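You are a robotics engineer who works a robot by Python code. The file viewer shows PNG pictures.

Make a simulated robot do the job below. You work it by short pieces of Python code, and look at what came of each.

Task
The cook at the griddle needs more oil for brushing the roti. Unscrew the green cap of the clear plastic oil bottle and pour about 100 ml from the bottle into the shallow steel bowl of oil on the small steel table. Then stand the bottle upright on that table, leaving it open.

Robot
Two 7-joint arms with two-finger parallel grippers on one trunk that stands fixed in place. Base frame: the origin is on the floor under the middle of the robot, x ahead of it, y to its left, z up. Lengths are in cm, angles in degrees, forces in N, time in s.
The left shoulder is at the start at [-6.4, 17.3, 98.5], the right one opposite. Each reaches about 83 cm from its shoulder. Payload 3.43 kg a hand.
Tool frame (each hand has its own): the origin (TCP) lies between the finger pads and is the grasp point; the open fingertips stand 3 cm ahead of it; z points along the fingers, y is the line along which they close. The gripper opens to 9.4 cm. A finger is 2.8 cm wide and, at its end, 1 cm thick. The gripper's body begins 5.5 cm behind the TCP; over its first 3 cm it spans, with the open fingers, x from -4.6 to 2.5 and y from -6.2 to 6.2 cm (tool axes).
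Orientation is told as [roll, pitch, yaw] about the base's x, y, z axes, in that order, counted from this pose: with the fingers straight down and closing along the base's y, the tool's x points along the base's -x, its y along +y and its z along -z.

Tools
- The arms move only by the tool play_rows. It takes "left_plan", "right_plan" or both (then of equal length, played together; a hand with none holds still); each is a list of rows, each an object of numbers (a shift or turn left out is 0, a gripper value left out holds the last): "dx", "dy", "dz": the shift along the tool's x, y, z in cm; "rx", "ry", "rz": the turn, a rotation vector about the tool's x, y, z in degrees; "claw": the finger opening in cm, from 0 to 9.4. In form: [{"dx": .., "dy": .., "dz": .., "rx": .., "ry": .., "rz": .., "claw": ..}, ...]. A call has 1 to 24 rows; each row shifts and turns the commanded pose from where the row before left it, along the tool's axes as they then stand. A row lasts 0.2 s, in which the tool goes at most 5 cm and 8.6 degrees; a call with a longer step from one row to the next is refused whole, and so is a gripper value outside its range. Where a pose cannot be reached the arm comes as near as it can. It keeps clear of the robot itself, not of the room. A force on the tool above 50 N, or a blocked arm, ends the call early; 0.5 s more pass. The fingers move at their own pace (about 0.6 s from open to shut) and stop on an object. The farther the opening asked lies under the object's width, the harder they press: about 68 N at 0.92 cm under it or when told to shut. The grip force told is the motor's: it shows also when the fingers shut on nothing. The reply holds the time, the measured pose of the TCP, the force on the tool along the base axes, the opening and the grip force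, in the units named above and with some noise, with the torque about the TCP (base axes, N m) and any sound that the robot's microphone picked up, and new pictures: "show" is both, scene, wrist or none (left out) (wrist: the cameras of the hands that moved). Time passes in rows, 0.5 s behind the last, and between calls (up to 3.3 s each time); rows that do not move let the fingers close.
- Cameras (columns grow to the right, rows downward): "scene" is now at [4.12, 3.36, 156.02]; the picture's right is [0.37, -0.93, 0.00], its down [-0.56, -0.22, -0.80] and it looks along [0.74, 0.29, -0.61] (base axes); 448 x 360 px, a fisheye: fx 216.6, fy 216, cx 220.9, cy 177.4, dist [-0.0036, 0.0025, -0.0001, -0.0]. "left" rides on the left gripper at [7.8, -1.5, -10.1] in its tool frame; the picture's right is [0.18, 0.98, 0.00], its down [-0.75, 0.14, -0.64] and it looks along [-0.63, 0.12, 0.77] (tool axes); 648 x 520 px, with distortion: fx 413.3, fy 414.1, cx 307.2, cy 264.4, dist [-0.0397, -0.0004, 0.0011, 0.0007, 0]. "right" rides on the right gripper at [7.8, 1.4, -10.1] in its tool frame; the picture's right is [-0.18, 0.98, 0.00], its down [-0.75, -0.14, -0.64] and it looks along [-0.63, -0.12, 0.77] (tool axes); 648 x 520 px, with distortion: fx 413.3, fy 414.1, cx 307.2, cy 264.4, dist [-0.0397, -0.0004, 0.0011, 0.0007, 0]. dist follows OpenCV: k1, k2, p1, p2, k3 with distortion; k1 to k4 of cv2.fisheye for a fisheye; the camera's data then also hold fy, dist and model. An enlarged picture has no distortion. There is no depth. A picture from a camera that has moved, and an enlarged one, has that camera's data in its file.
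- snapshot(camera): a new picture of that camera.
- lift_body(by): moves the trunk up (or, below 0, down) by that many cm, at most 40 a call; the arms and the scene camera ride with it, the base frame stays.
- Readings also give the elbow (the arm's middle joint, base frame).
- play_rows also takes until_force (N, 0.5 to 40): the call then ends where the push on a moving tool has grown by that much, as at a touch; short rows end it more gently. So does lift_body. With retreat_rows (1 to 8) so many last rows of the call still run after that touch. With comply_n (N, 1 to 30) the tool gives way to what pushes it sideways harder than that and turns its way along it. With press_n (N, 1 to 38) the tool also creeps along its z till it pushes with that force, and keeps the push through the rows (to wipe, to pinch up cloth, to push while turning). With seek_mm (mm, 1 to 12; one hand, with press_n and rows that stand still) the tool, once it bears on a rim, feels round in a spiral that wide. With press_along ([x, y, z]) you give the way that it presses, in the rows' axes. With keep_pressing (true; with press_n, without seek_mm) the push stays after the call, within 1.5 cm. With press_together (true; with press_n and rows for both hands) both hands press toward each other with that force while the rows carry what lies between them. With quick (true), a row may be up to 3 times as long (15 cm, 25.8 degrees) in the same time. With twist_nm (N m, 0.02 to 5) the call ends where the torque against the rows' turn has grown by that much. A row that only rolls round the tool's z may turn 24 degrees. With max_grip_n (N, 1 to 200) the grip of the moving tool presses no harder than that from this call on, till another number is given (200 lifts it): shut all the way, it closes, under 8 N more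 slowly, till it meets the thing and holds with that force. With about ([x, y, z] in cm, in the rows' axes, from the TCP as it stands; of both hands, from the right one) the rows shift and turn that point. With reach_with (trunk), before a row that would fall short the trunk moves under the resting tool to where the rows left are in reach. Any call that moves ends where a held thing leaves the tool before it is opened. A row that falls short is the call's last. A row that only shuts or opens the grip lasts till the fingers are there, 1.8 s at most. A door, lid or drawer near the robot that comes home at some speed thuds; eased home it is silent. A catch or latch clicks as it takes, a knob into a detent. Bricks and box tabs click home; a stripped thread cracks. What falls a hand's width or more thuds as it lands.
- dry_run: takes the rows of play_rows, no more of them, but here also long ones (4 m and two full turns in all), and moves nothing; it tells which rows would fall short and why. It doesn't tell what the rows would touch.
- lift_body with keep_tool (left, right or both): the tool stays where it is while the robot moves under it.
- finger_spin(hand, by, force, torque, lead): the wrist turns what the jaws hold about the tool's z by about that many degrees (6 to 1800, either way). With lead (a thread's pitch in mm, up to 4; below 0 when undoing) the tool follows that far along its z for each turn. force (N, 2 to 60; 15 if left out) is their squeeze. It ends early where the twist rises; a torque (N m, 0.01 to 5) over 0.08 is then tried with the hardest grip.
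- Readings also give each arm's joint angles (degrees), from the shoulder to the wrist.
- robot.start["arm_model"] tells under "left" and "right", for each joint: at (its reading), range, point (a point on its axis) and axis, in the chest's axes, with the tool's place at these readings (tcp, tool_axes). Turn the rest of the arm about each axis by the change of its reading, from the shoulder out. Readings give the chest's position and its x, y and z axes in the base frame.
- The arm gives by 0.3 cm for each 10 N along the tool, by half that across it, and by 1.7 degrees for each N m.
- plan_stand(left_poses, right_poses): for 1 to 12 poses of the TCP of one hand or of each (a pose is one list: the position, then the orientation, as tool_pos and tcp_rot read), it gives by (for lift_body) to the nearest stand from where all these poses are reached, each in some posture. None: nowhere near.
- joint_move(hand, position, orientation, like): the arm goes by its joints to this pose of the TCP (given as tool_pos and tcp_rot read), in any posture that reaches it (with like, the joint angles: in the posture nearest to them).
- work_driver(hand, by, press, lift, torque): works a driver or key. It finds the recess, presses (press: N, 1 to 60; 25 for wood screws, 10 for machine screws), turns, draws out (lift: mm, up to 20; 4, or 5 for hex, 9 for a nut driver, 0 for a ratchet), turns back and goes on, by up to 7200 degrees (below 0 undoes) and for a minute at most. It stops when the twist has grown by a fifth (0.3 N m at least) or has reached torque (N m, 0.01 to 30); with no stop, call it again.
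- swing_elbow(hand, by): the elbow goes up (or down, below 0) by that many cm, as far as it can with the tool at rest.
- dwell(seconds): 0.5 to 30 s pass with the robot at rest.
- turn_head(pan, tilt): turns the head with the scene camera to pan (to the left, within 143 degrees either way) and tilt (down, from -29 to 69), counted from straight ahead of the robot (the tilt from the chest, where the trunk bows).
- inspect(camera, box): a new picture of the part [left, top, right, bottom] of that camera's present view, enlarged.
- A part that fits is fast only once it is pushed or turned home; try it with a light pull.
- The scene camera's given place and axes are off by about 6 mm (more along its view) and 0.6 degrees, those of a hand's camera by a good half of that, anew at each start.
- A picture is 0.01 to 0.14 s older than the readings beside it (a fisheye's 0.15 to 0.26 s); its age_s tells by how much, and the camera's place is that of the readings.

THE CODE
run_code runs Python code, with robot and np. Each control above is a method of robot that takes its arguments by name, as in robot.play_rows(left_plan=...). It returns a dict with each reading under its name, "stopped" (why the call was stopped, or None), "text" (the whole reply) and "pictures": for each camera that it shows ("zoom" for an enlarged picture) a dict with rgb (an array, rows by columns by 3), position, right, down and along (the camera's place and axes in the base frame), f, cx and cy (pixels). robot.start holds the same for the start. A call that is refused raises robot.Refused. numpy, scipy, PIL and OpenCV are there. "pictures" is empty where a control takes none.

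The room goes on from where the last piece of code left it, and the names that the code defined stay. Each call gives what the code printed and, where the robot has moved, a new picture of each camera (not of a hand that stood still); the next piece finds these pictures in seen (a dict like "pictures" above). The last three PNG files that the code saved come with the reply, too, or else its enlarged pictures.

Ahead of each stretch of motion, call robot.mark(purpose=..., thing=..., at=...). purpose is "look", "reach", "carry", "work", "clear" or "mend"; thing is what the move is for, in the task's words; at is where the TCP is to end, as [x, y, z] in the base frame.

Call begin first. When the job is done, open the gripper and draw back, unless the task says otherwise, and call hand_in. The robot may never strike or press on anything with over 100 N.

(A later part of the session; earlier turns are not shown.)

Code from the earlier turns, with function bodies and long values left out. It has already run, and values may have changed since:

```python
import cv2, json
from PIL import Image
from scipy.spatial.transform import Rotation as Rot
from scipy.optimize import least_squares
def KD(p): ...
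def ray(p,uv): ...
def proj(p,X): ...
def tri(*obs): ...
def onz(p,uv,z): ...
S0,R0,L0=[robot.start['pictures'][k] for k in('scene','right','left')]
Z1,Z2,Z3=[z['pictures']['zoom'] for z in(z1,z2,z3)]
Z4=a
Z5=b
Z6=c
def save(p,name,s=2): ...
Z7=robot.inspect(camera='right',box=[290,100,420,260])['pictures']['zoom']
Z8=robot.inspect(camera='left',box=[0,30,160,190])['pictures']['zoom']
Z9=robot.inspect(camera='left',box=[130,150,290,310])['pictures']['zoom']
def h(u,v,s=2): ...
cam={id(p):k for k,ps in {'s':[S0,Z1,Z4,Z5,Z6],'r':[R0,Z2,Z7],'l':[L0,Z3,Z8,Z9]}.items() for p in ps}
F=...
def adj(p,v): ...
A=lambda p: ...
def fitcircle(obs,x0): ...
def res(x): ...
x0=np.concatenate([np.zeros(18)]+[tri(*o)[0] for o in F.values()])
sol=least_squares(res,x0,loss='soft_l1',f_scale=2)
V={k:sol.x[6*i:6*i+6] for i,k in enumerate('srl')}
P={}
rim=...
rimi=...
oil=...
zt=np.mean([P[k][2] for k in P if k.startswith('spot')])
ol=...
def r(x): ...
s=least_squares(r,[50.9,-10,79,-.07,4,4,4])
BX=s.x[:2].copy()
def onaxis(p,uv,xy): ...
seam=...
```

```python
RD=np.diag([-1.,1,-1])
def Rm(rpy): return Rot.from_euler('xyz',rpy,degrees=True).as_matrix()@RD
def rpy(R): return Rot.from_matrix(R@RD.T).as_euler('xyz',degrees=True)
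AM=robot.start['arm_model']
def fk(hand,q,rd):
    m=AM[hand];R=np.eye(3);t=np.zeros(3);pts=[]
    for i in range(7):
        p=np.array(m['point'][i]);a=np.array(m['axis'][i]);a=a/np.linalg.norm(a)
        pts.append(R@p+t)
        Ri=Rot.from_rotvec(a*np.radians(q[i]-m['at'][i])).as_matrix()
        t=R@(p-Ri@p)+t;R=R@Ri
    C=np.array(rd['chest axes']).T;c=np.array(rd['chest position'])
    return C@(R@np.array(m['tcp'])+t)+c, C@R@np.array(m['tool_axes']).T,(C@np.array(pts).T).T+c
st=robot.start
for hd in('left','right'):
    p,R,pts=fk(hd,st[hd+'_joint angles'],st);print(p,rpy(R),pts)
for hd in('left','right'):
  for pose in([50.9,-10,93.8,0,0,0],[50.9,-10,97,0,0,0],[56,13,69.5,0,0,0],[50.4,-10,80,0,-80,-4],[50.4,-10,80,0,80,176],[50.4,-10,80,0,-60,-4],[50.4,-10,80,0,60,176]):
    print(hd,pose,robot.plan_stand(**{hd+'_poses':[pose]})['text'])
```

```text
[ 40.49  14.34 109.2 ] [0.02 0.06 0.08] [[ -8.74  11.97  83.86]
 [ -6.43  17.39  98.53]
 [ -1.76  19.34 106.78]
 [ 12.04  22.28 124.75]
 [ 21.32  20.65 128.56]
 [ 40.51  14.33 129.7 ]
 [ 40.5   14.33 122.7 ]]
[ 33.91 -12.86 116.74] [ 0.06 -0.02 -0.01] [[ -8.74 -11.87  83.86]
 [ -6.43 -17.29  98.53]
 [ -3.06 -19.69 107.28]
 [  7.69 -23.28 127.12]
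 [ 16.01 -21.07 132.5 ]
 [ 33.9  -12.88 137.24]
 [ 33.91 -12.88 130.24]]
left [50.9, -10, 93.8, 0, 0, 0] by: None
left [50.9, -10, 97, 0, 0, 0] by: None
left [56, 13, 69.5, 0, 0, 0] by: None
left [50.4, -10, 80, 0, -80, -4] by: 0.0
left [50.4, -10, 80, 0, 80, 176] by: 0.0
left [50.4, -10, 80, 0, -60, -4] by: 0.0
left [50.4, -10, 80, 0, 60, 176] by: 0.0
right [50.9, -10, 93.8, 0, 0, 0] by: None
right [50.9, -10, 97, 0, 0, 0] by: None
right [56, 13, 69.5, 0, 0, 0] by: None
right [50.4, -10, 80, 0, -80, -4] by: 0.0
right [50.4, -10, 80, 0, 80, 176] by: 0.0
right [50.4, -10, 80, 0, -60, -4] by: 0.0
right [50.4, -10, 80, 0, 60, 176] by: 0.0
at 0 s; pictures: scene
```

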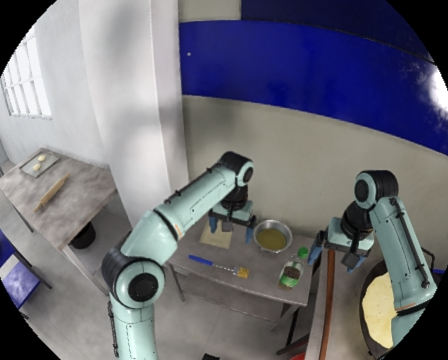

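```python
def row_between(p0,R0_,p1,R1,claw=None):
    d=R0_.T@(np.array(p1)-p0);w=np.degrees(Rot.from_matrix(R0_.T@R1).as_rotvec())
    r=dict(dx=float(d[0]),dy=float(d[1]),dz=float(d[2]),rx=float(w[0]),ry=float(w[1]),rz=float(w[2]))
    if claw is not None: r['claw']=float(claw)
    return r
CMD={hd:(np.array(st[hd+'_tool_pos']),Rm(st[hd+'_tcp_rot'])) for hd in('left','right')}
for hd in('left','right'):
  for pos in([50.9,-10,94],[50.9,-10,98],[47,-6,96],[45,-2,96],[43,0,97],[47,1,69.5],[50,1,69.5]):
    print(hd,pos,robot.plan_stand(**{hd+'_poses':[pos+[0,0,0]]})['text'],'|',robot.dry_run(**{hd+'_plan':[row_between(*CMD[hd],pos,RD)]})['text'])
```

```text
left [50.9, -10, 94] by: None | left hand would fall short: row 1 (row 1: the arm is stretched; short by 5.8 cm and 0.0 degrees; the last pose is in reach with the trunk moved by 5.0 cm; with reach_with the robot looks for a place from which the rows are in reach)
left [50.9, -10, 98] by: None | left hand would fall short: row 1 (row 1: the arm is stretched; short by 8.0 cm and 0.0 degrees; no clear posture reaches the last pose from here; it does with the tool turned by [-21.0, -21.0, 0.0] degrees about the base axes; with reach_with the robot looks for a place from which the rows are in reach)
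left [47, -6, 96] by: None | every row is in reach
left [45, -2, 96] by: 0.0 | every row is in reach
left [43, 0, 97] by: 0.0 | every row is in reach
left [47, 1, 69.5] by: 0.0 | every row is in reach
left [50, 1, 69.5] by: None | every row is in reach
right [50.9, -10, 94] by: None | every row is in reach
right [50.9, -10, 98] by: None | every row is in reach
right [47, -6, 96] by: 0.0 | every row is in reach
right [45, -2, 96] by: 0.0 | every row is in reach
right [43, 0, 97] by: 0.0 | every row is in reach
right [47, 1, 69.5] by: 0.0 | every row is in reach
right [50, 1, 69.5] by: None | every row is in reach
at 0 s; pictures: scene
```

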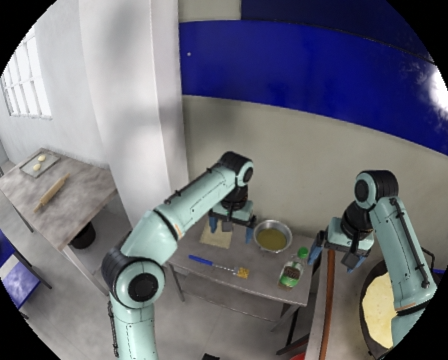

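```python
def Rz(a): return Rot.from_euler('z',a,degrees=True).as_matrix()
def Rx(a): return Rot.from_euler('x',a,degrees=True).as_matrix()
def Ry(a): return Rot.from_euler('y',a,degrees=True).as_matrix()
B0=np.array([50.87,-9.94,67.24]);YB=-4.1
Rg=Rm([0,-82,YB]);pg=B0+np.array([0,0,12.6])-0.5*Rg[:,2]
MOUTH=26.9
Rb0=Rz(YB)
def tool_from_bottle(pb,Rb): return pb+Rb@Rb0.T@(pg-B0),Rb@Rb0.T@Rg
def pour_pose(lip,tilt,yaw):
    Rb=Rz(yaw)@Rx(-tilt);pb=np.array(lip)-Rb@np.array([0,1.5,MOUTH]);return tool_from_bottle(pb,Rb)
def rows_from(start,poses):
    out=[];p,R=start
    for q in poses:
        out.append(row_between(p,R,q[0],q[1],q[2] if len(q)>2 else None));p,R=np.array(q[0]),q[1]
    return out
for hd,yaw in(('left',-18),('right',5)):
    seq=[(np.array([38,-2 if hd=='left' else -10,90.]),Rm([0,-55,YB])),(pg-9.5*Rg[:,2],Rg),(pg,Rg),(pg+[0,0,3],Rg),pour_pose([63,-3,90],40,yaw*.7),pour_pose([70.5,0,80],70,yaw),pour_pose([70.8,0.3,77.5],82,yaw),pour_pose([70.8,0.3,77.5],92,yaw)]
    print(hd,[ (s[0],rpy(s[1])) for s in seq[-3:]])
    print(robot.dry_run(**{hd+'_plan':rows_from(CMD[hd],seq)}))
```

```text
left [(array([ 65.74, -13.05,  76.54]), array([-87.1 , -19.8 ,  63.49])), (array([ 65.91, -13.15,  77.  ]), array([-88.88,  -7.92,  63.92])), (array([ 65.95, -13.02,  79.5 ]), array([-90.28,   1.98,  64.  ]))]
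{'stopped': None, 'text': 'every row is in reach', 'every row is in reach': '', 'pictures': {}}
right [(array([ 71.22, -13.88,  76.54]), array([-87.1 , -19.8 ,  86.49])), (array([ 71.55, -13.99,  77.  ]), array([-88.88,  -7.92,  86.92])), (array([ 71.54, -13.86,  79.5 ]), array([-90.28,   1.98,  87.  ]))]
{'stopped': None, 'text': 'every row is in reach', 'every row is in reach': '', 'pictures': {}}
at 0 s; pictures: scene
```

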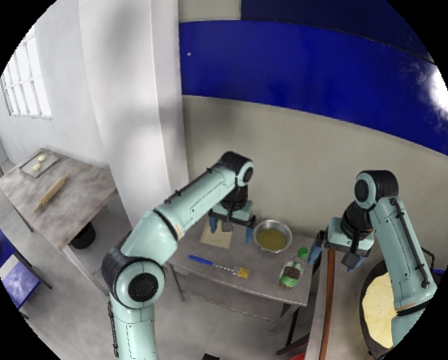

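```python
PROF=np.array([[0,3.5,3],[.6,4.0,3],[18.6,4.0,3],[19.6,3.88,2.9],[20.6,3.55,2.7],[21.6,3.05,2.5],[22.6,2.45,2.3],[23.6,1.85,2.1],[24.4,1.55,2],[26.9,1.55,2]])
def ring(z,a=None,n=None,N=72):
    a=np.interp(z,PROF[:,0],PROF[:,1]) if a is None else a;n=np.interp(z,PROF[:,0],PROF[:,2]) if n is None else n
    t=np.linspace(0,2*np.pi,N+1);c,s=np.cos(t),np.sin(t);r=a/(abs(c)**n+abs(s)**n)**(1/n)
    return np.stack([r*c,r*s,np.full(N+1,z)],1)
def overlay(p,curves,name,s=2,col=(255,0,0)):
    im=cv2.resize(np.ascontiguousarray(p['rgb']),None,fx=s,fy=s,interpolation=cv2.INTER_CUBIC)
    for c in curves:
        for u in (proj(p,c)+.5)*s-.5:
            if abs(u).max()<5000: cv2.circle(im,(int(round(u[0])),int(round(u[1]))),1,col,-1)
    Image.fromarray(im).save(name)
cur=[ring(z)@Rb0.T+B0 for z in(0,.6,8.9,18.6,19.6,20.6,21.6,22.6,23.6,24.4)]+[ring(z,1.85,2)+B0 for z in(25.4,27.0)]
overlay(A(Z5),cur,'a.png');overlay(A(Z8),cur,'b.png');overlay(A(Z7),cur,'c.png')
g=np.arange(-4.05,4.1,.1);zz=np.arange(.15,26.9,.1)
GX,GY,GZ=np.meshgrid(g,g,zz,indexing='ij')
aa=np.interp(GZ,PROF[:,0],PROF[:,1])-.06;nn=np.interp(GZ,PROF[:,0],PROF[:,2])
ins=(abs(GX/aa)**nn+abs(GY/aa)**nn)<1;IY,IZ=GY[ins],GZ[ins]
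print('cap.',ins.sum()*.001,'now',(IZ<8.9).sum()*.001)
def held(t):
    t=np.radians(t);return ((IZ*np.cos(t)-IY*np.sin(t))<(26.9*np.cos(t)-1.4*np.sin(t))).sum()*.001
print([(t,round(held(t))) for t in range(70,92,1)])
```

```text
cap. 1204.096 now 477.092
[(70, 1082), (71, 1069), (72, 1053), (73, 1036), (74, 1017), (75, 995), (76, 970), (77, 941), (78, 907), (79, 866), (80, 822), (81, 775), (82, 728), (83, 680), (84, 632), (85, 584), (86, 536), (87, 488), (88, 441), (89, 393), (90, 346), (91, 299)]
at 0 s; pictures: a.png, b.png, c.png
```

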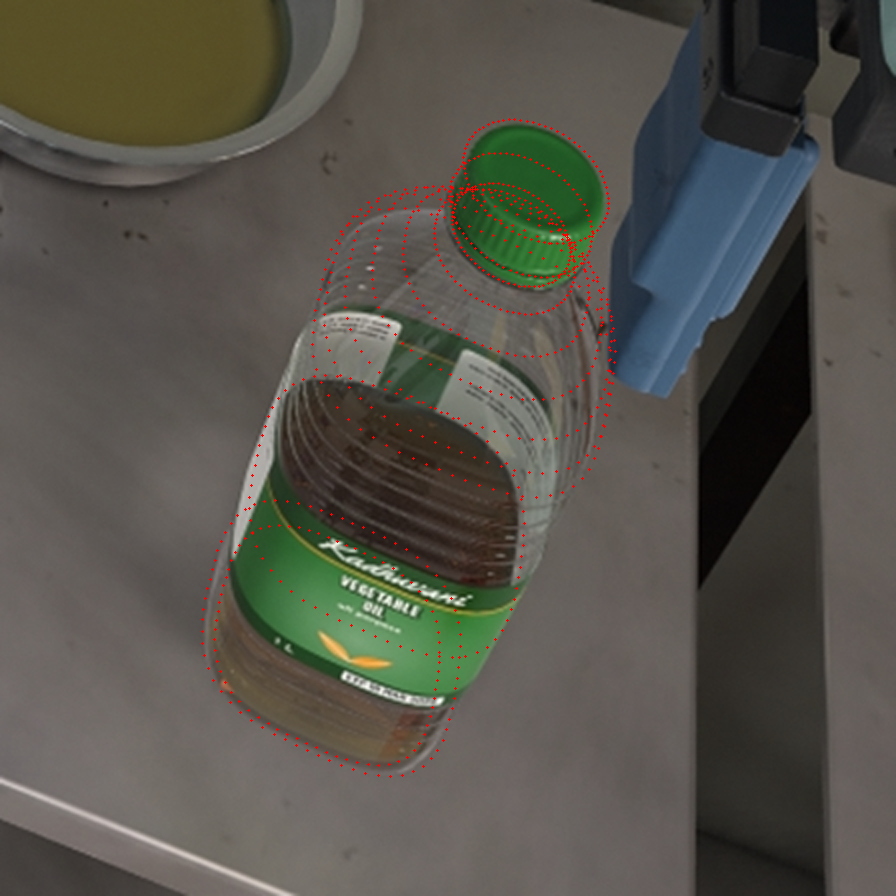

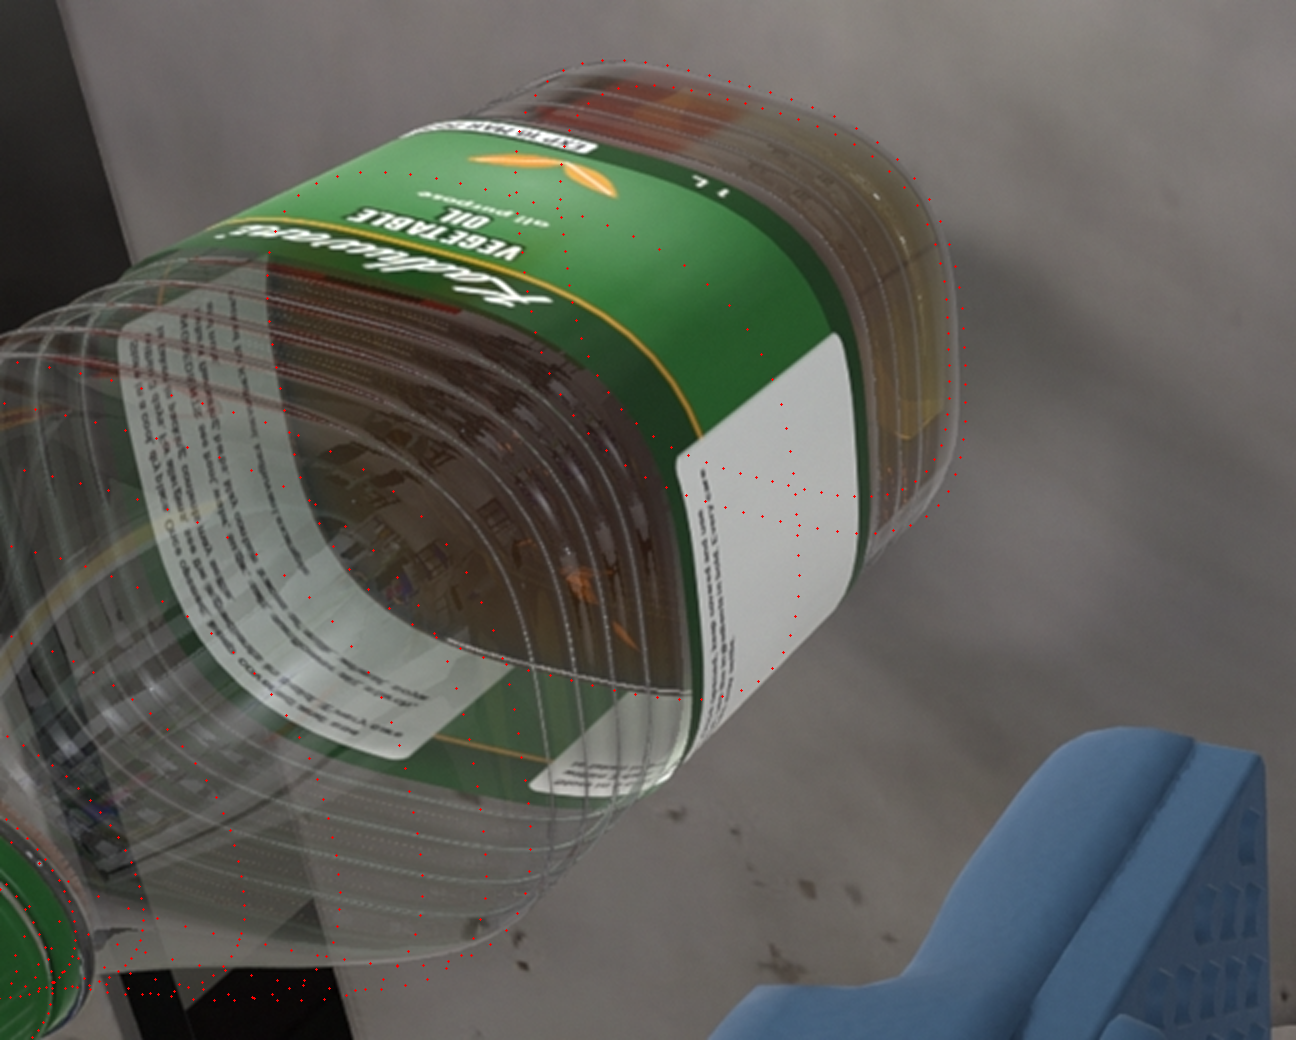

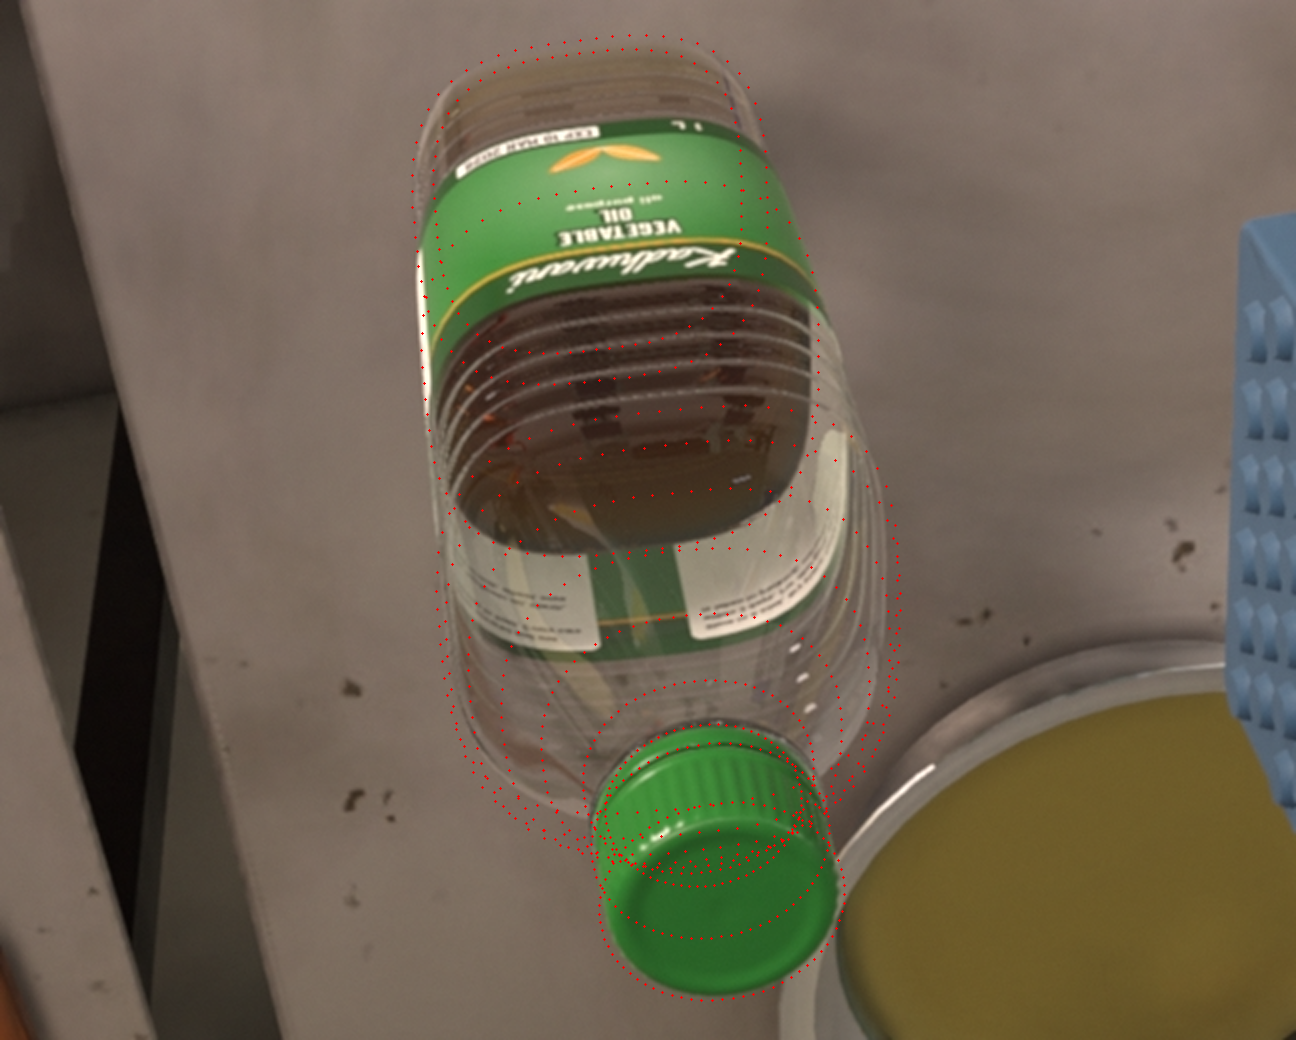

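```python
from scipy.interpolate import CubicSpline, PchipInterpolator
from scipy.spatial.transform import RotationSpline, Slerp
PROF=np.array([[0,3.5,3],[.8,4.0,3],[17.0,4.0,3],[18.2,3.88,2.9],[19.4,3.5,2.7],[20.8,2.95,2.5],[22.2,2.35,2.3],[23.4,1.85,2.1],[24.3,1.55,2],[26.9,1.55,2]])
def ease(n,a=.25,b=.25):
    t=(np.arange(n)+.5)/n
    v=np.minimum(1,np.minimum(t/a if a else 1,(1-t)/b if b else 1))*np.ones(n);v=np.sin(v*np.pi/2)
    return np.cumsum(v)/v.sum()
def path(start,way,n,a=.25,b=.25):
    ps=np.array([start[0]]+[w[0] for w in way],float);Rs=Rot.from_matrix([start[1]]+[w[1] for w in way])
    d=[max(np.linalg.norm(ps[i+1]-ps[i])/4,np.degrees((Rs[i].inv()*Rs[i+1]).magnitude())/8,1e-3) for i in range(len(way))]
    s=np.r_[0,np.cumsum(d)]/sum(d);u=np.clip(ease(n,a,b),0,s[-1])
    Pp=PchipInterpolator(s,ps)(u)
    rv=(Rs[0].inv()*Rs).as_rotvec();RR=(Rs[0]*Rot.from_rotvec(PchipInterpolator(s,rv)(u))).as_matrix()
    return [(p,R) for p,R in zip(Pp,RR)]
def mx(rows): return max(np.linalg.norm([r['dx'],r['dy'],r['dz']]) for r in rows),max(np.linalg.norm([r['rx'],r['ry'],r['rz']]) for r in rows)
LAST={}
def meas(r,hd): return np.array(r[hd+'_tool_pos']),Rm(r[hd+'_tcp_rot'])
def go(left=None,right=None,claw={},quiet=False,**kw):
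    global LAST
    pl={}
    for hd,ps in(('left',left),('right',right)):
        if ps:
            rows=rows_from(CMD[hd],ps)
            if hd in claw:
                c=claw[hd]
                for i,r in enumerate(rows): r['claw']=float(c[i] if hasattr(c,'__len__') else c)
            pl[hd+'_plan']=rows
    r=robot.play_rows(**pl,**kw);LAST=r
    for hd,ps in(('left',left),('right',right)):
        if ps:
            m=meas(r,hd)
            CMD[hd]=(np.array(ps[-1][0]),ps[-1][1]) if not r['stopped'] else m
            if not quiet: print(hd,'err',m[0]-ps[-1][0],np.degrees(Rot.from_matrix(m[1]@ps[-1][1].T).as_rotvec()))
    if not quiet or r['stopped']: print(r['text'])
    return r
pl=path(CMD['left'],[(np.array([38.5,0,92.]),Rm([0,-48,YB*.6])),(pg-9.0*Rg[:,2],Rg)],18)
pr=path(CMD['right'],[(np.array([48.8,-10.1,101.]),RD)],18)
print(mx(rows_from(CMD['left'],pl)),mx(rows_from(CMD['right'],pr)))
d=robot.dry_run(left_plan=rows_from(CMD['left'],pl),right_plan=rows_from(CMD['right'],pr));print(d['text'])
if 'every row' in d['text']:
    robot.mark(purpose='reach',thing='oil bottle',at=[float(v) for v in pg])
    go(left=pl,right=pr,claw={'right':6.0})
```

```text
(np.float64(2.67717371818807), np.float64(5.5638542399111754)) (np.float64(1.4838806151368895), np.float64(0.009582190293151658))
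every row is in reach
left err [-0.01 -0.16 -0.07] [-0.1  -0.19  0.21]
right err [ 0.04  0.06 -0.09] [-0.   0.1  0.1]
t: 4.2
left_tool_pos: [41.48, -9.43, 81.09]
left_tcp_rot: [-0.6, -82.2, -3.3]
left_wrist_force: [-0.4, 0.3, -0.5]
left_wrist_torque: [-0.04, -0.01, 0.02]
left_grip_width: 9.4
left_grasp_force: 0.0
left_joint angles: [-40.6, 63.9, -6.7, 112.9, -146.4, 83.5, 162.6]
left_elbow: [19.54, 2.83, 112.24]
right_tool_pos: [48.84, -10.04, 100.91]
right_tcp_rot: [0.0, 0.1, 0.1]
right_wrist_force: [-1.2, 0.5, -1.1]
right_wrist_torque: [0.02, -0.04, 0.01]
right_grip_width: 6.01
right_grasp_force: 0.0
right_joint angles: [-17.3, 42.8, 4.1, 43.4, -24.6, 91.9, 17.5]
right_elbow: [20.17, -17.34, 116.94]
left joints allow a turn about the tool's z of: [100.0, -30.0]
right joints allow a turn about the tool's z of: [160.0, -200.0]
trunk travel left (down, up): [-26.3, 7.2]
chest position: [-9.39, 0.05, 99.05]
chest axes: [[0.9879, 0.0, -0.1551], [0.0, 1.0, 0.0], [0.1551, 0.0, 0.9879]]
head pan, tilt: [21.5, 37.3]
at 4 s; pictures: scene, right, left
```

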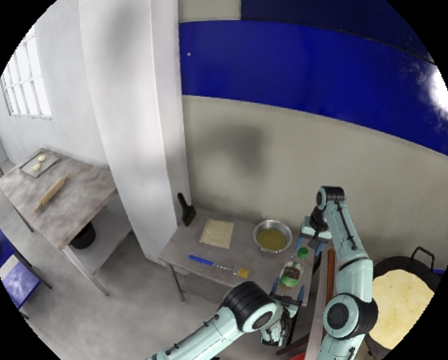

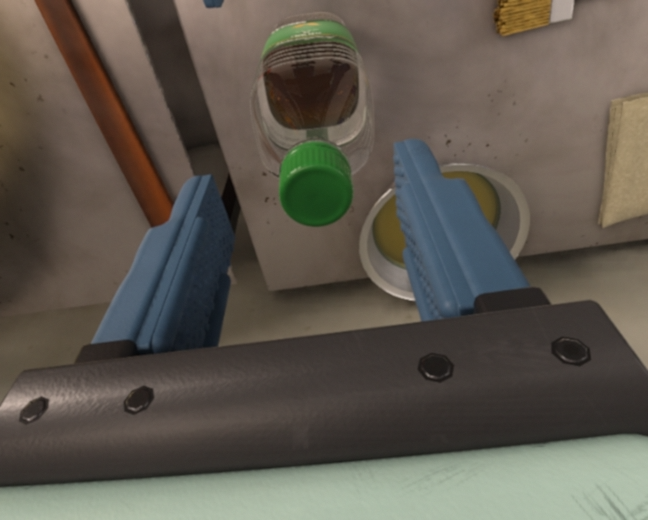

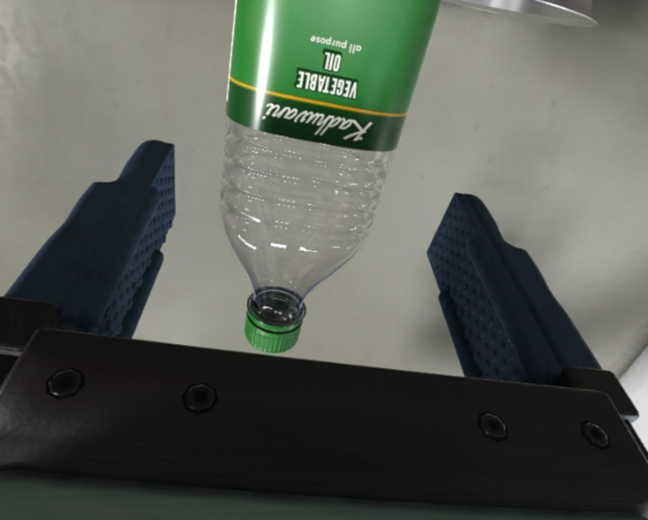

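```python
def camR(p): return np.array([p['right'],p['down'],p['along']]).T
VC={k:(camR(p).T@V[k][:3],camR(p).T@V[k][3:]) for k,p in(('s',S0),('r',R0),('l',L0))}
def AA(p,k):
    C=camR(p);return adj(p,np.r_[C@VC[k][0],C@VC[k][1]])
R1,L1,S1=seen['right'],seen['left'],seen['scene']
ZR1=robot.inspect(camera='right',box=[230,60,400,240])['pictures']['zoom']
ZL1=robot.inspect(camera='left',box=[190,70,430,370])['pictures']['zoom']
ZS1=robot.inspect(camera='scene',box=[260,235,335,310])['pictures']['zoom']
cur=[ring(z)@Rb0.T+B0 for z in(8.9,11.71,17,18.2,19.4,20.8,22.2,23.4)]+[ring(z,1.8,2)+B0 for z in(25.4,27.0)]
overlay(AA(ZR1,'r'),cur,'a.png');overlay(AA(ZL1,'l'),cur,'b.png');overlay(AA(ZS1,'s'),cur[:2],'c.png')
```

```text
at 4 s; pictures: a.png, b.png, c.png
```

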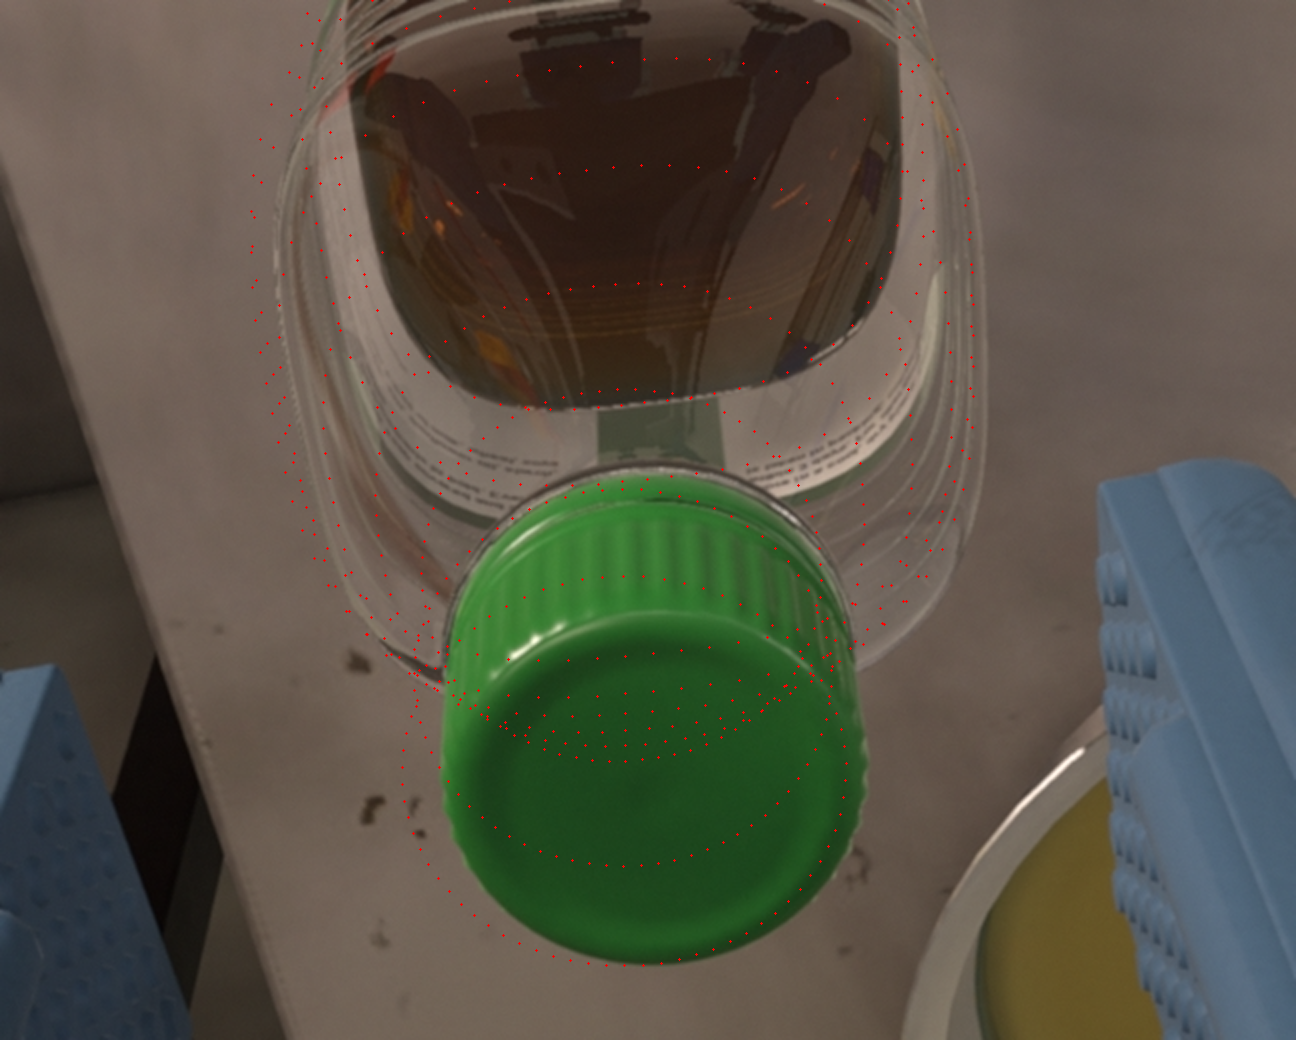

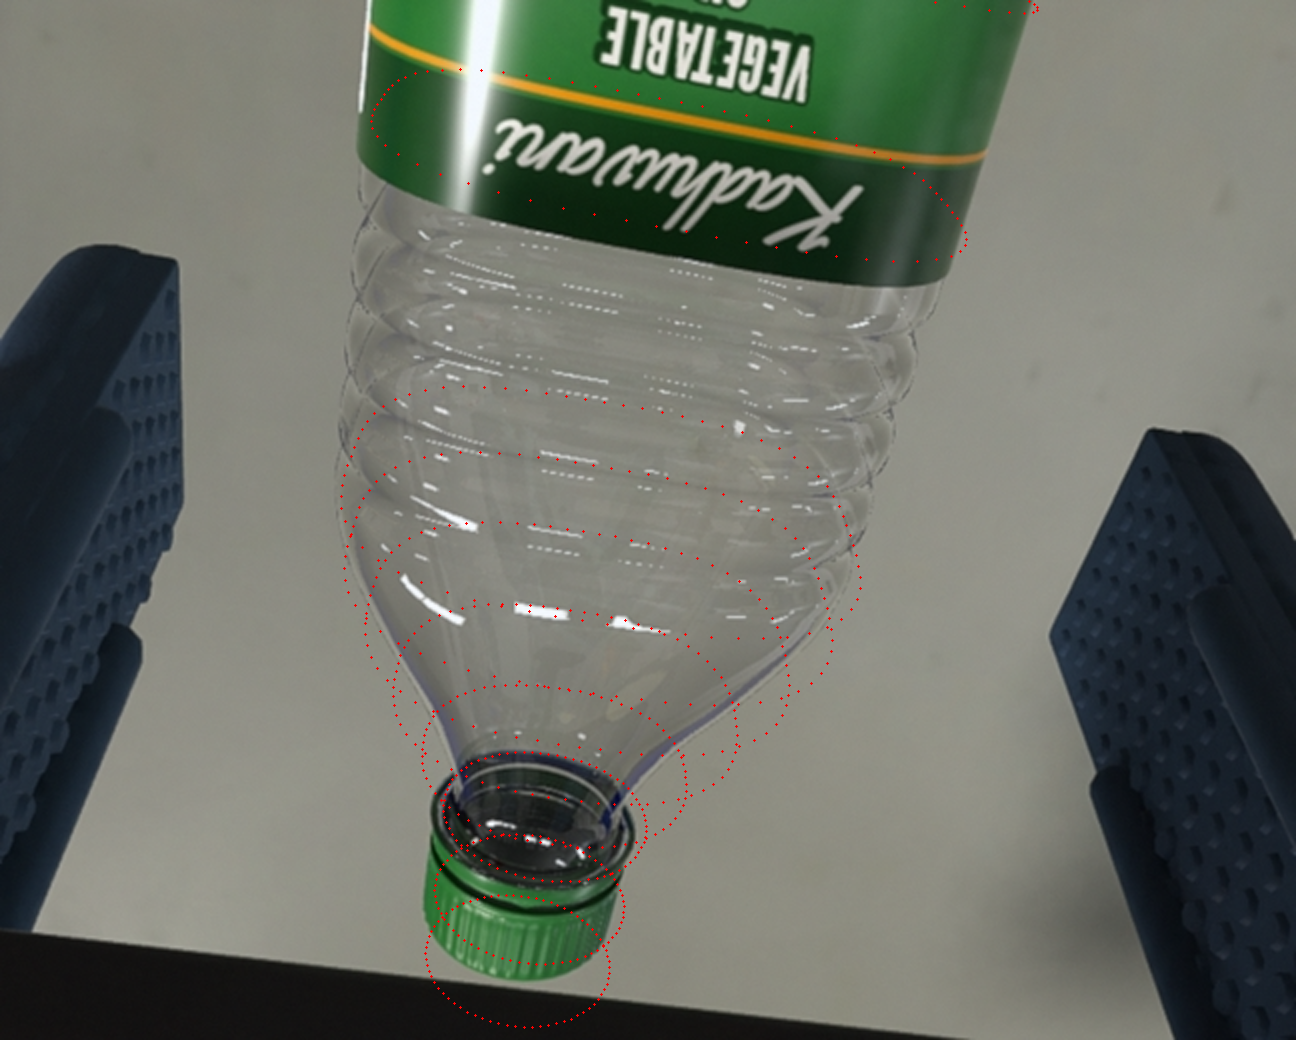

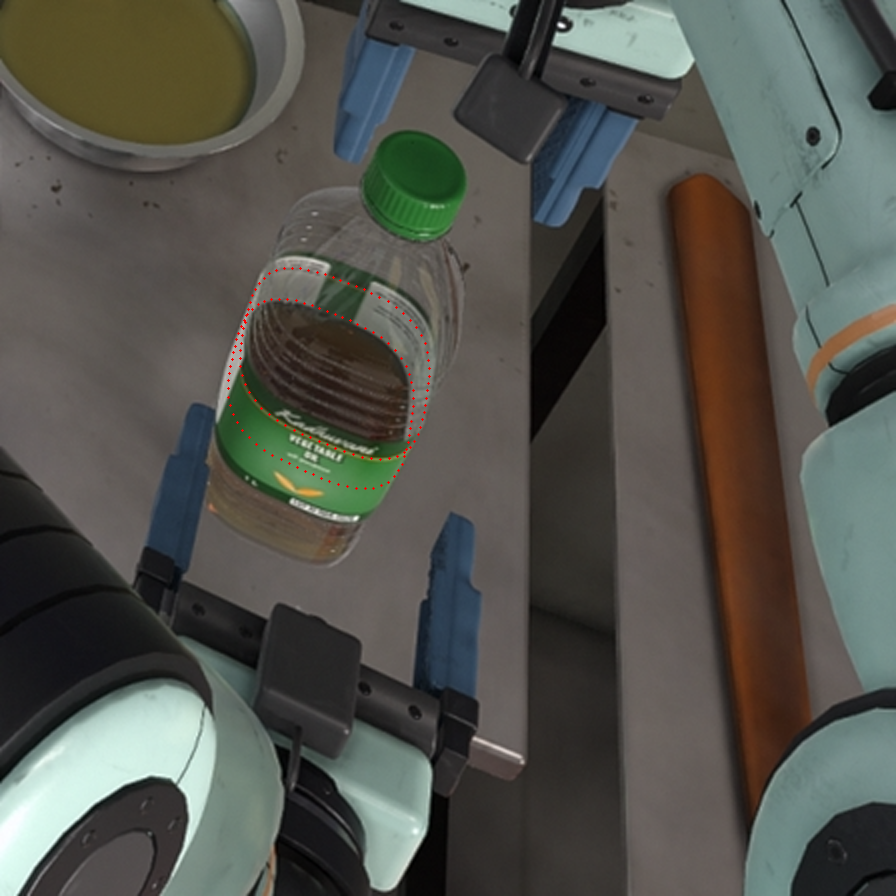

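```python
ZR2=robot.inspect(camera='right',box=[350,110,550,310])['pictures']['zoom']
ZR3=robot.inspect(camera='right',box=[250,0,380,110])['pictures']['zoom']
ZL2=robot.inspect(camera='left',box=[225,265,335,365])['pictures']['zoom']
save(ZR2,'a.png');save(ZR3,'b.png');save(ZL2,'c.png')
```

```text
at 4 s; pictures: a.png, b.png, c.png
```

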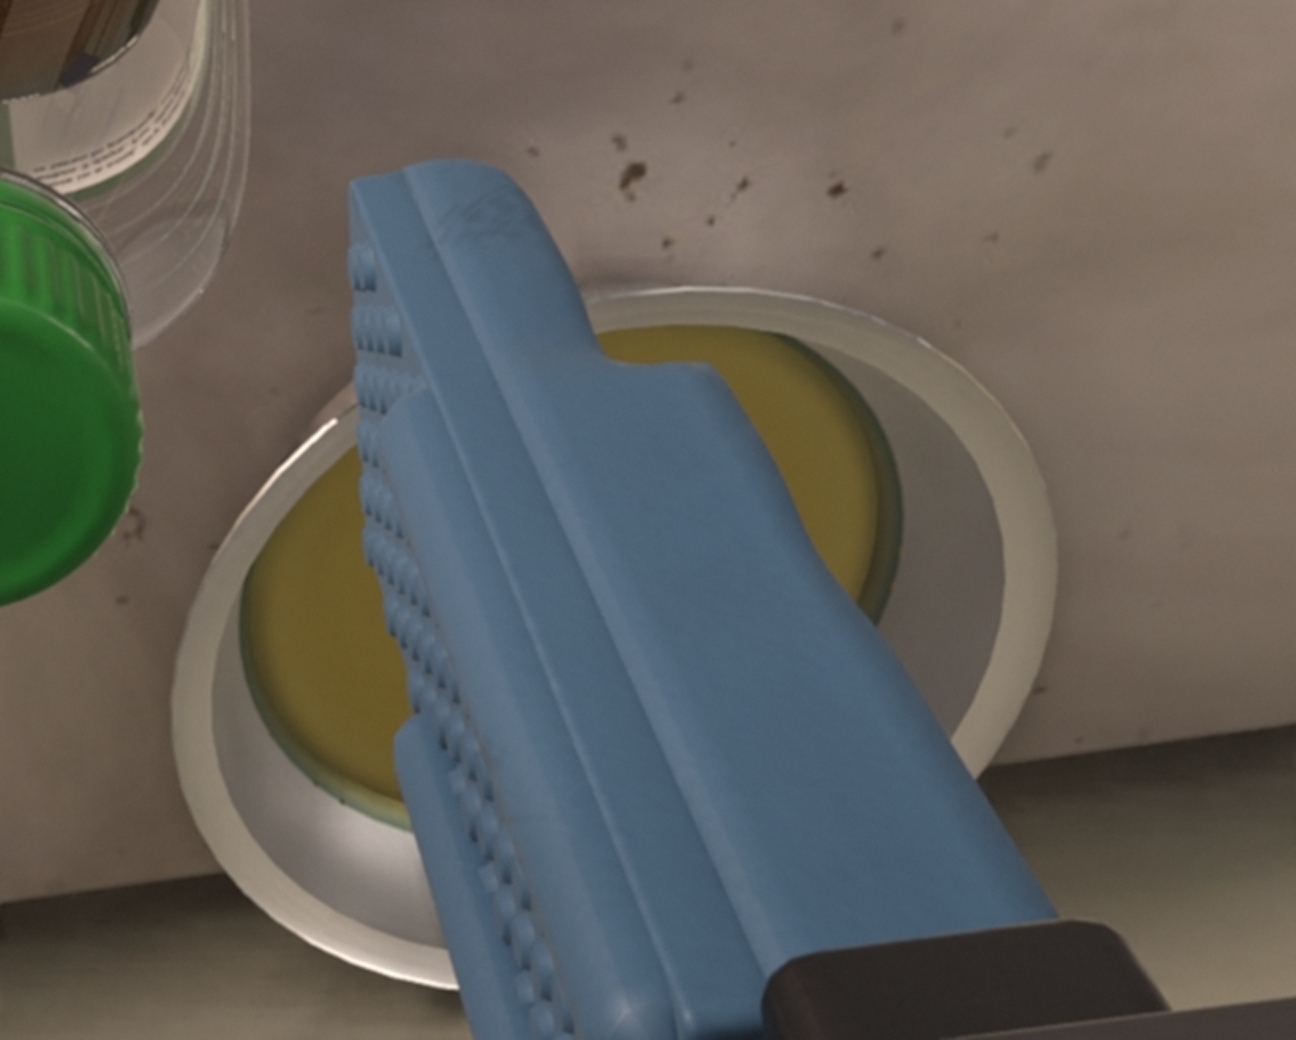

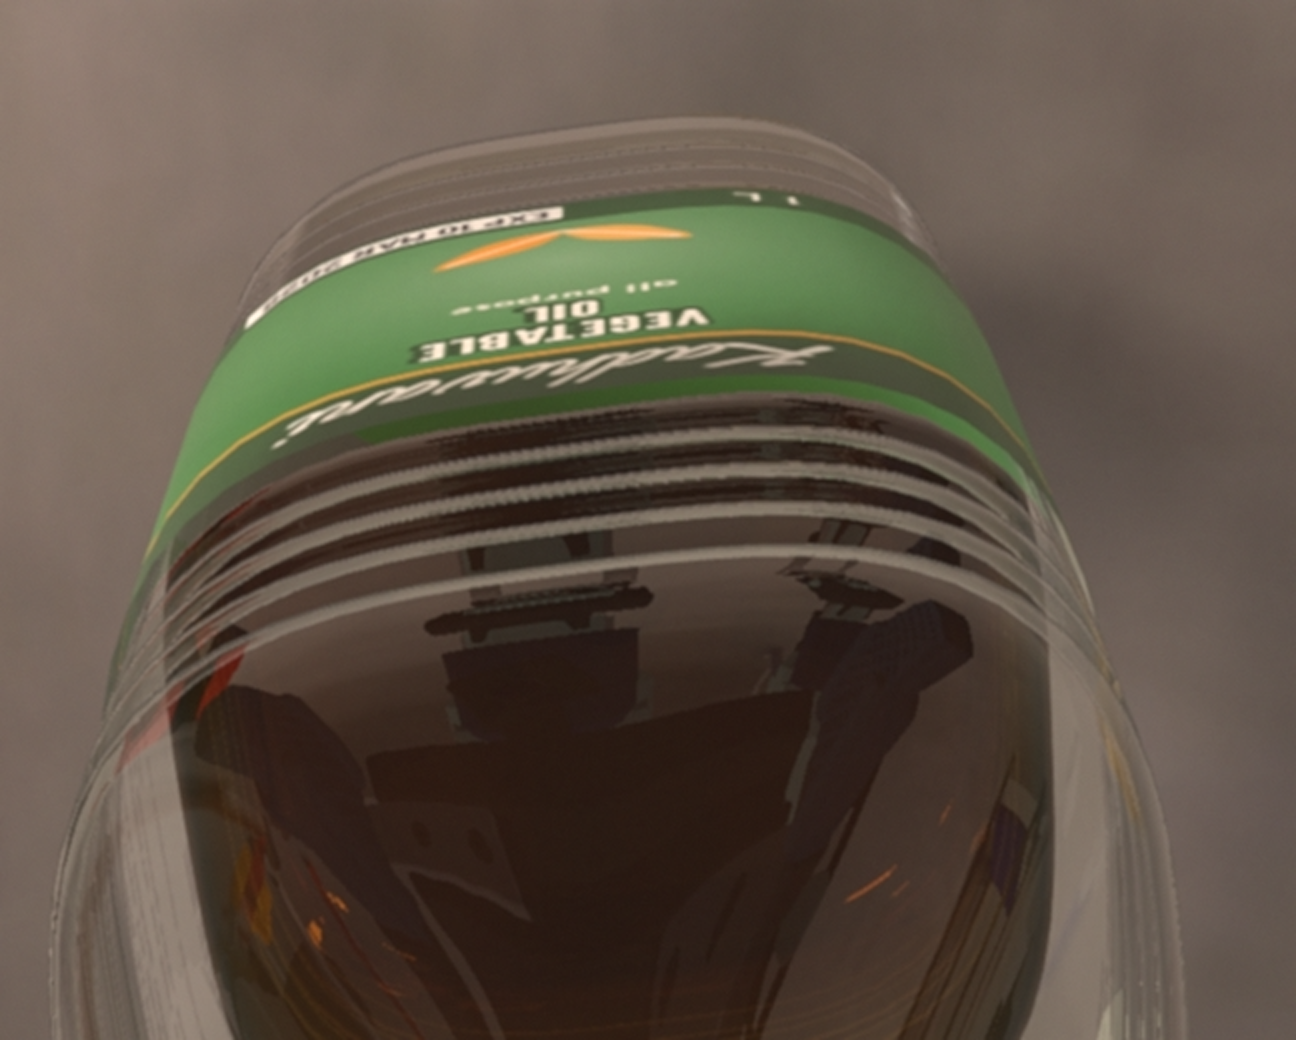

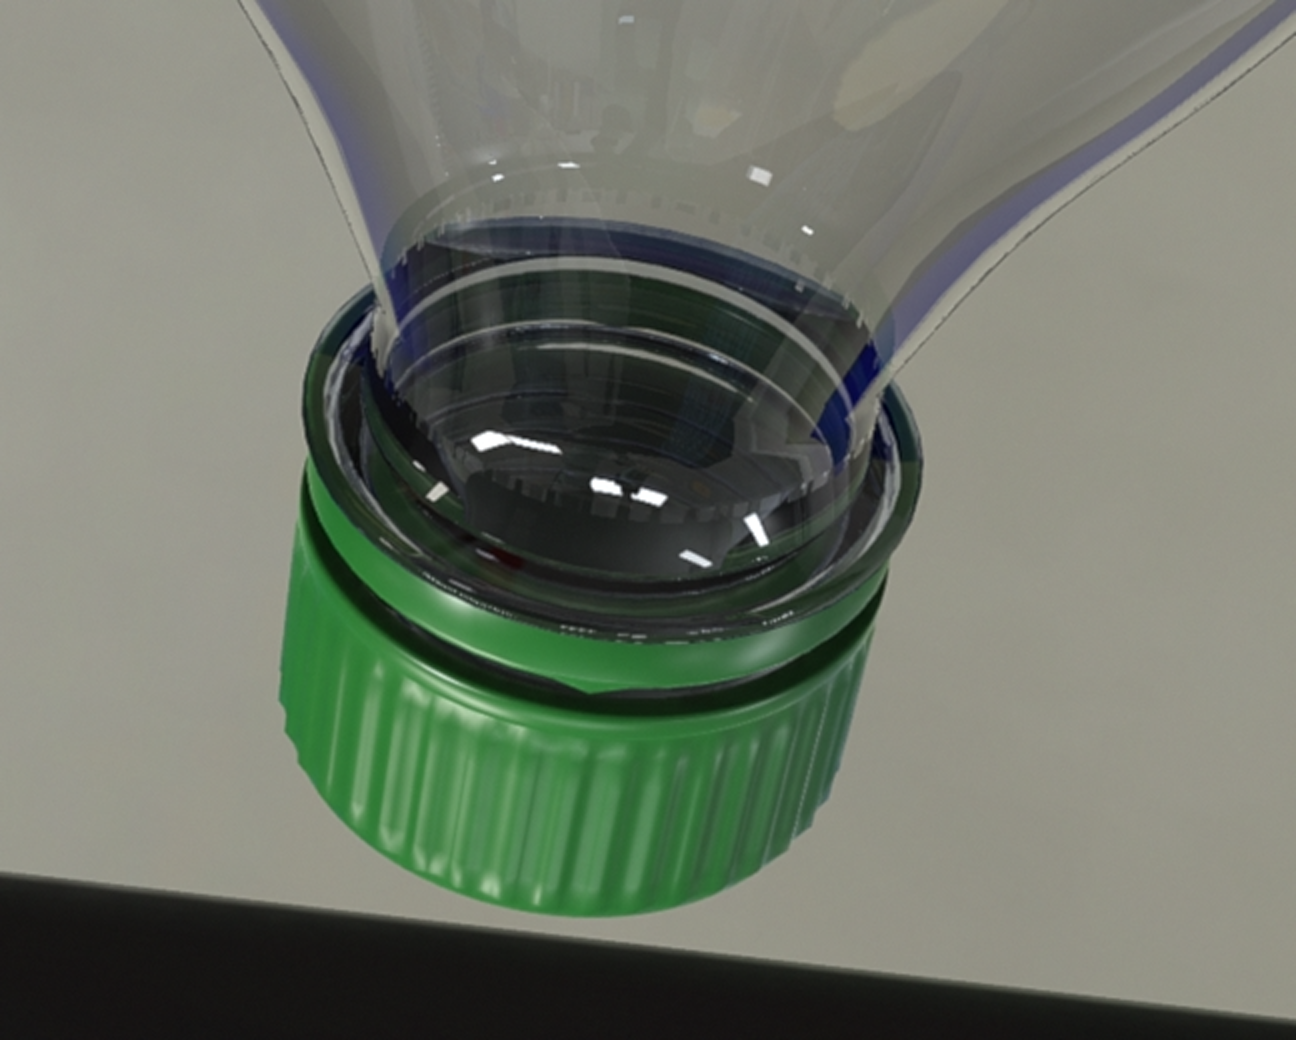

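```python
view={}
for k,ps in {'s0':[S0,Z1,Z4,Z5,Z6,S1,ZS1],'r0':[R0,Z2,Z7],'l0':[L0,Z3,Z8,Z9],'r1':[R1,ZR1,ZR2,ZR3],'l1':[L1,ZL1,ZL2]}.items():
    for p in ps: view[id(p)]=k
G={k:list(v) for k,v in F.items()}
G['spot']+=[(ZR2,h(633,175))];G['spot5']+=[(ZR2,h(837,189))];G['spot4']=G['spot4'][:2]
G['spot2']=[(Z7,h(354,798)),(Z5,h(601,329)),(ZR1,h(372,808))]
G['logo']+=[(ZR3,h(562,234))];G['logoR']+=[(ZR3,h(434,270))];G['logoL']+=[(ZR3,h(693,235))]
G['idot']+=[(ZR3,h(280,443)),(ZL1,h(488,169))]
G['oilR']+=[(ZR1,h(597,408))];G['oilL']+=[(ZR1,h(718,393))]
G.pop('cap')
olx=[(p,h(*u)) for p,u in ol]+[(ZL1,h(*u)) for u in[(380,35),(440,64),(600,104),(760,136),(900,158),(975,158)]]+[(ZR3,h(*u)) for u in[(180,500),(280,418),(500,357),(760,332),(900,353),(1000,418)]]
seam=[(Z7,h(*u)) for u in[(610,810),(640,772),(715,745),(780,760),(815,800)]]+[(Z8,h(*u)) for u in[(5,890),(35,935),(52,990)]]+[(Z5,h(*u)) for u in[(456,222),(480,256),(530,277),(570,272)]]+[(ZL2,h(*u)) for u in[(304,520),(350,598),(450,670),(600,715),(750,703),(840,660)]]+[(ZR1,h(*u)) for u in[(660,500),(740,513),(560,520)]]
top=[(ZL2,h(*u)) for u in[(300,765),(370,842),(470,897),(600,917),(720,890),(810,828)]]+[(ZR1,h(*u)) for u in[(442,775),(470,870),(550,940),(650,964),(760,935),(830,865),(866,775)]]+[(Z7,h(*u)) for u in[(620,945),(715,995),(800,965),(837,890)]]
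rimo=[(Z6,h(*u)) for u in[(100,360),(350,143),(753,470),(600,213),(180,200),(680,622),(140,503)]]+[(Z9,h(*u)) for u in[(929,690),(570,970),(290,905),(830,890),(880,520)]]+[(Z2,u) for u in[(289,400),(390,485),(480,468),(320,460)]]+[(ZR2,h(*u)) for u in[(172,700),(220,870),(350,970),(700,286),(920,338),(1057,560),(1000,750),(260,490)]]
oilb=[(Z6,h(*u)) for u in[(152,430),(350,264),(662,520),(530,313),(220,305),(640,600)]]+[(Z9,h(*u)) for u in[(858,590),(590,812),(360,755),(780,745)]]+[(ZR2,h(*u)) for u in[(239,620),(280,745),(400,829),(902,520),(850,385)]]
vn=['r0','l0','r1','l1']
def camfix(p,x):
    k=view[id(p)];i='srl'.index(k[0]);C=camR(p);v=np.r_[C@x[6*i:6*i+3],C@x[6*i+3:6*i+6]]
    if k in vn: j=vn.index(k);v=v+x[18+6*j:24+6*j]
    return adj(p,v)
def res2(x):
    cache={}
    def cf(p):
        if id(p) not in cache: cache[id(p)]=camfix(p,x)
        return cache[id(p)]
    r=list(x[:6]/np.array([.35,.35,.6,.35,.35,.35]))+list(x[6:18]/.22)+list(x[18:42]/.07)
    zs=[];o=42
    for n,obs in G.items():
        X=x[o:o+3];o+=3
        w=.002 if n in('cloth','corner','handle') else .0008
        for p,uv in obs:
            O,d=ray(cf(p),uv);r+=list(np.cross(X-O,d)/np.linalg.norm(X-O)/w)
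        if n.startswith('spot') or n=='corner': zs.append(X[2])
    r+=list((np.array(zs)-np.mean(zs))/.03)
    m=x[o:]
    def curve(obs,pts,w):
        for p,uv in obs:
            O,d=ray(cf(p),uv);D=pts-O;D/=np.linalg.norm(D,axis=1)[:,None]
            i=np.argmax(D[1:-1]@d)+1;t=D[i+1]-D[i-1];nrm=np.cross(D[i],t);nrm/=np.linalg.norm(nrm);r.append(d@nrm/w)
    curve(olx,ring(m[2],m[4],3,720)@Rz(m[3]).T+[m[0],m[1],0],.0012)
    curve(seam,ring(m[5],m[6],2,720)+[m[0],m[1],0],.0015)
    curve(top,ring(m[7],m[8],2,720)+[m[0],m[1],0],.0015)
    curve(rimo,ring(m[11],m[12],2,720)+[m[9],m[10],0],.0012)
    curve(oilb,ring(m[13],m[14],2,720)+[m[9],m[10],0],.0012)
    return np.array(r)
x0=np.concatenate([np.zeros(42)]+[tri(*o)[0] for o in G.values()]+[[51.1,-10,77.9,-4.1,4.08,91.7,1.85,93.3,1.85,72.3,2,71.8,10,68.5,7.9]])
s2=least_squares(res2,x0,loss='soft_l1',f_scale=2,max_nfev=25);X2=s2.x
print(s2.cost,X2[:18].reshape(3,6),X2[18:42].reshape(4,6))
for i,n in enumerate(G): print(n,X2[42+3*i:45+3*i])
M=X2[42+3*len(G):];print(M)
```

```text
33.384053378168886 [[ 0.04 -0.29 -1.22 -0.09  0.1  -0.06]
 [ 0.13  0.1   0.35  0.24  0.15  0.01]
 [ 0.02 -0.11  0.21 -0.21  0.22  0.04]] [[ 0.02  0.04 -0.01 -0.01  0.02  0.  ]
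 [ 0.    0.03 -0.01  0.04 -0.02  0.01]
 [ 0.01 -0.04 -0.    0.03  0.    0.01]
 [ 0.01 -0.03 -0.   -0.    0.   -0.01]]
spot [63.27  4.01 65.73]
spot3 [64.25 -1.04 65.72]
spot4 [65.21 -0.01 65.72]
spot5 [64.44  8.52 65.73]
logo [47.36 -9.65 73.04]
logoR [ 47.34 -10.76  73.79]
logoL [47.49 -8.52 73.76]
backR [ 55.49 -11.17  78.75]
backL [55.62 -9.2  78.81]
oilR [ 55.34 -11.09  75.04]
oilL [55.48 -9.21 74.97]
idot [ 47.45 -11.86  78.87]
cloth [61.97 21.87 65.04]
corner [ 42.72 -21.48  65.72]
handle [49.77 25.37 67.04]
spot2 [ 66.86 -18.28  65.72]
[51.43 -9.89 77.9  -4.13  4.09 91.86  1.82 93.53  1.76 73.19  2.22 71.25 10.07 67.54  7.97]
at 4 s; pictures: none, as the robot has not moved
```

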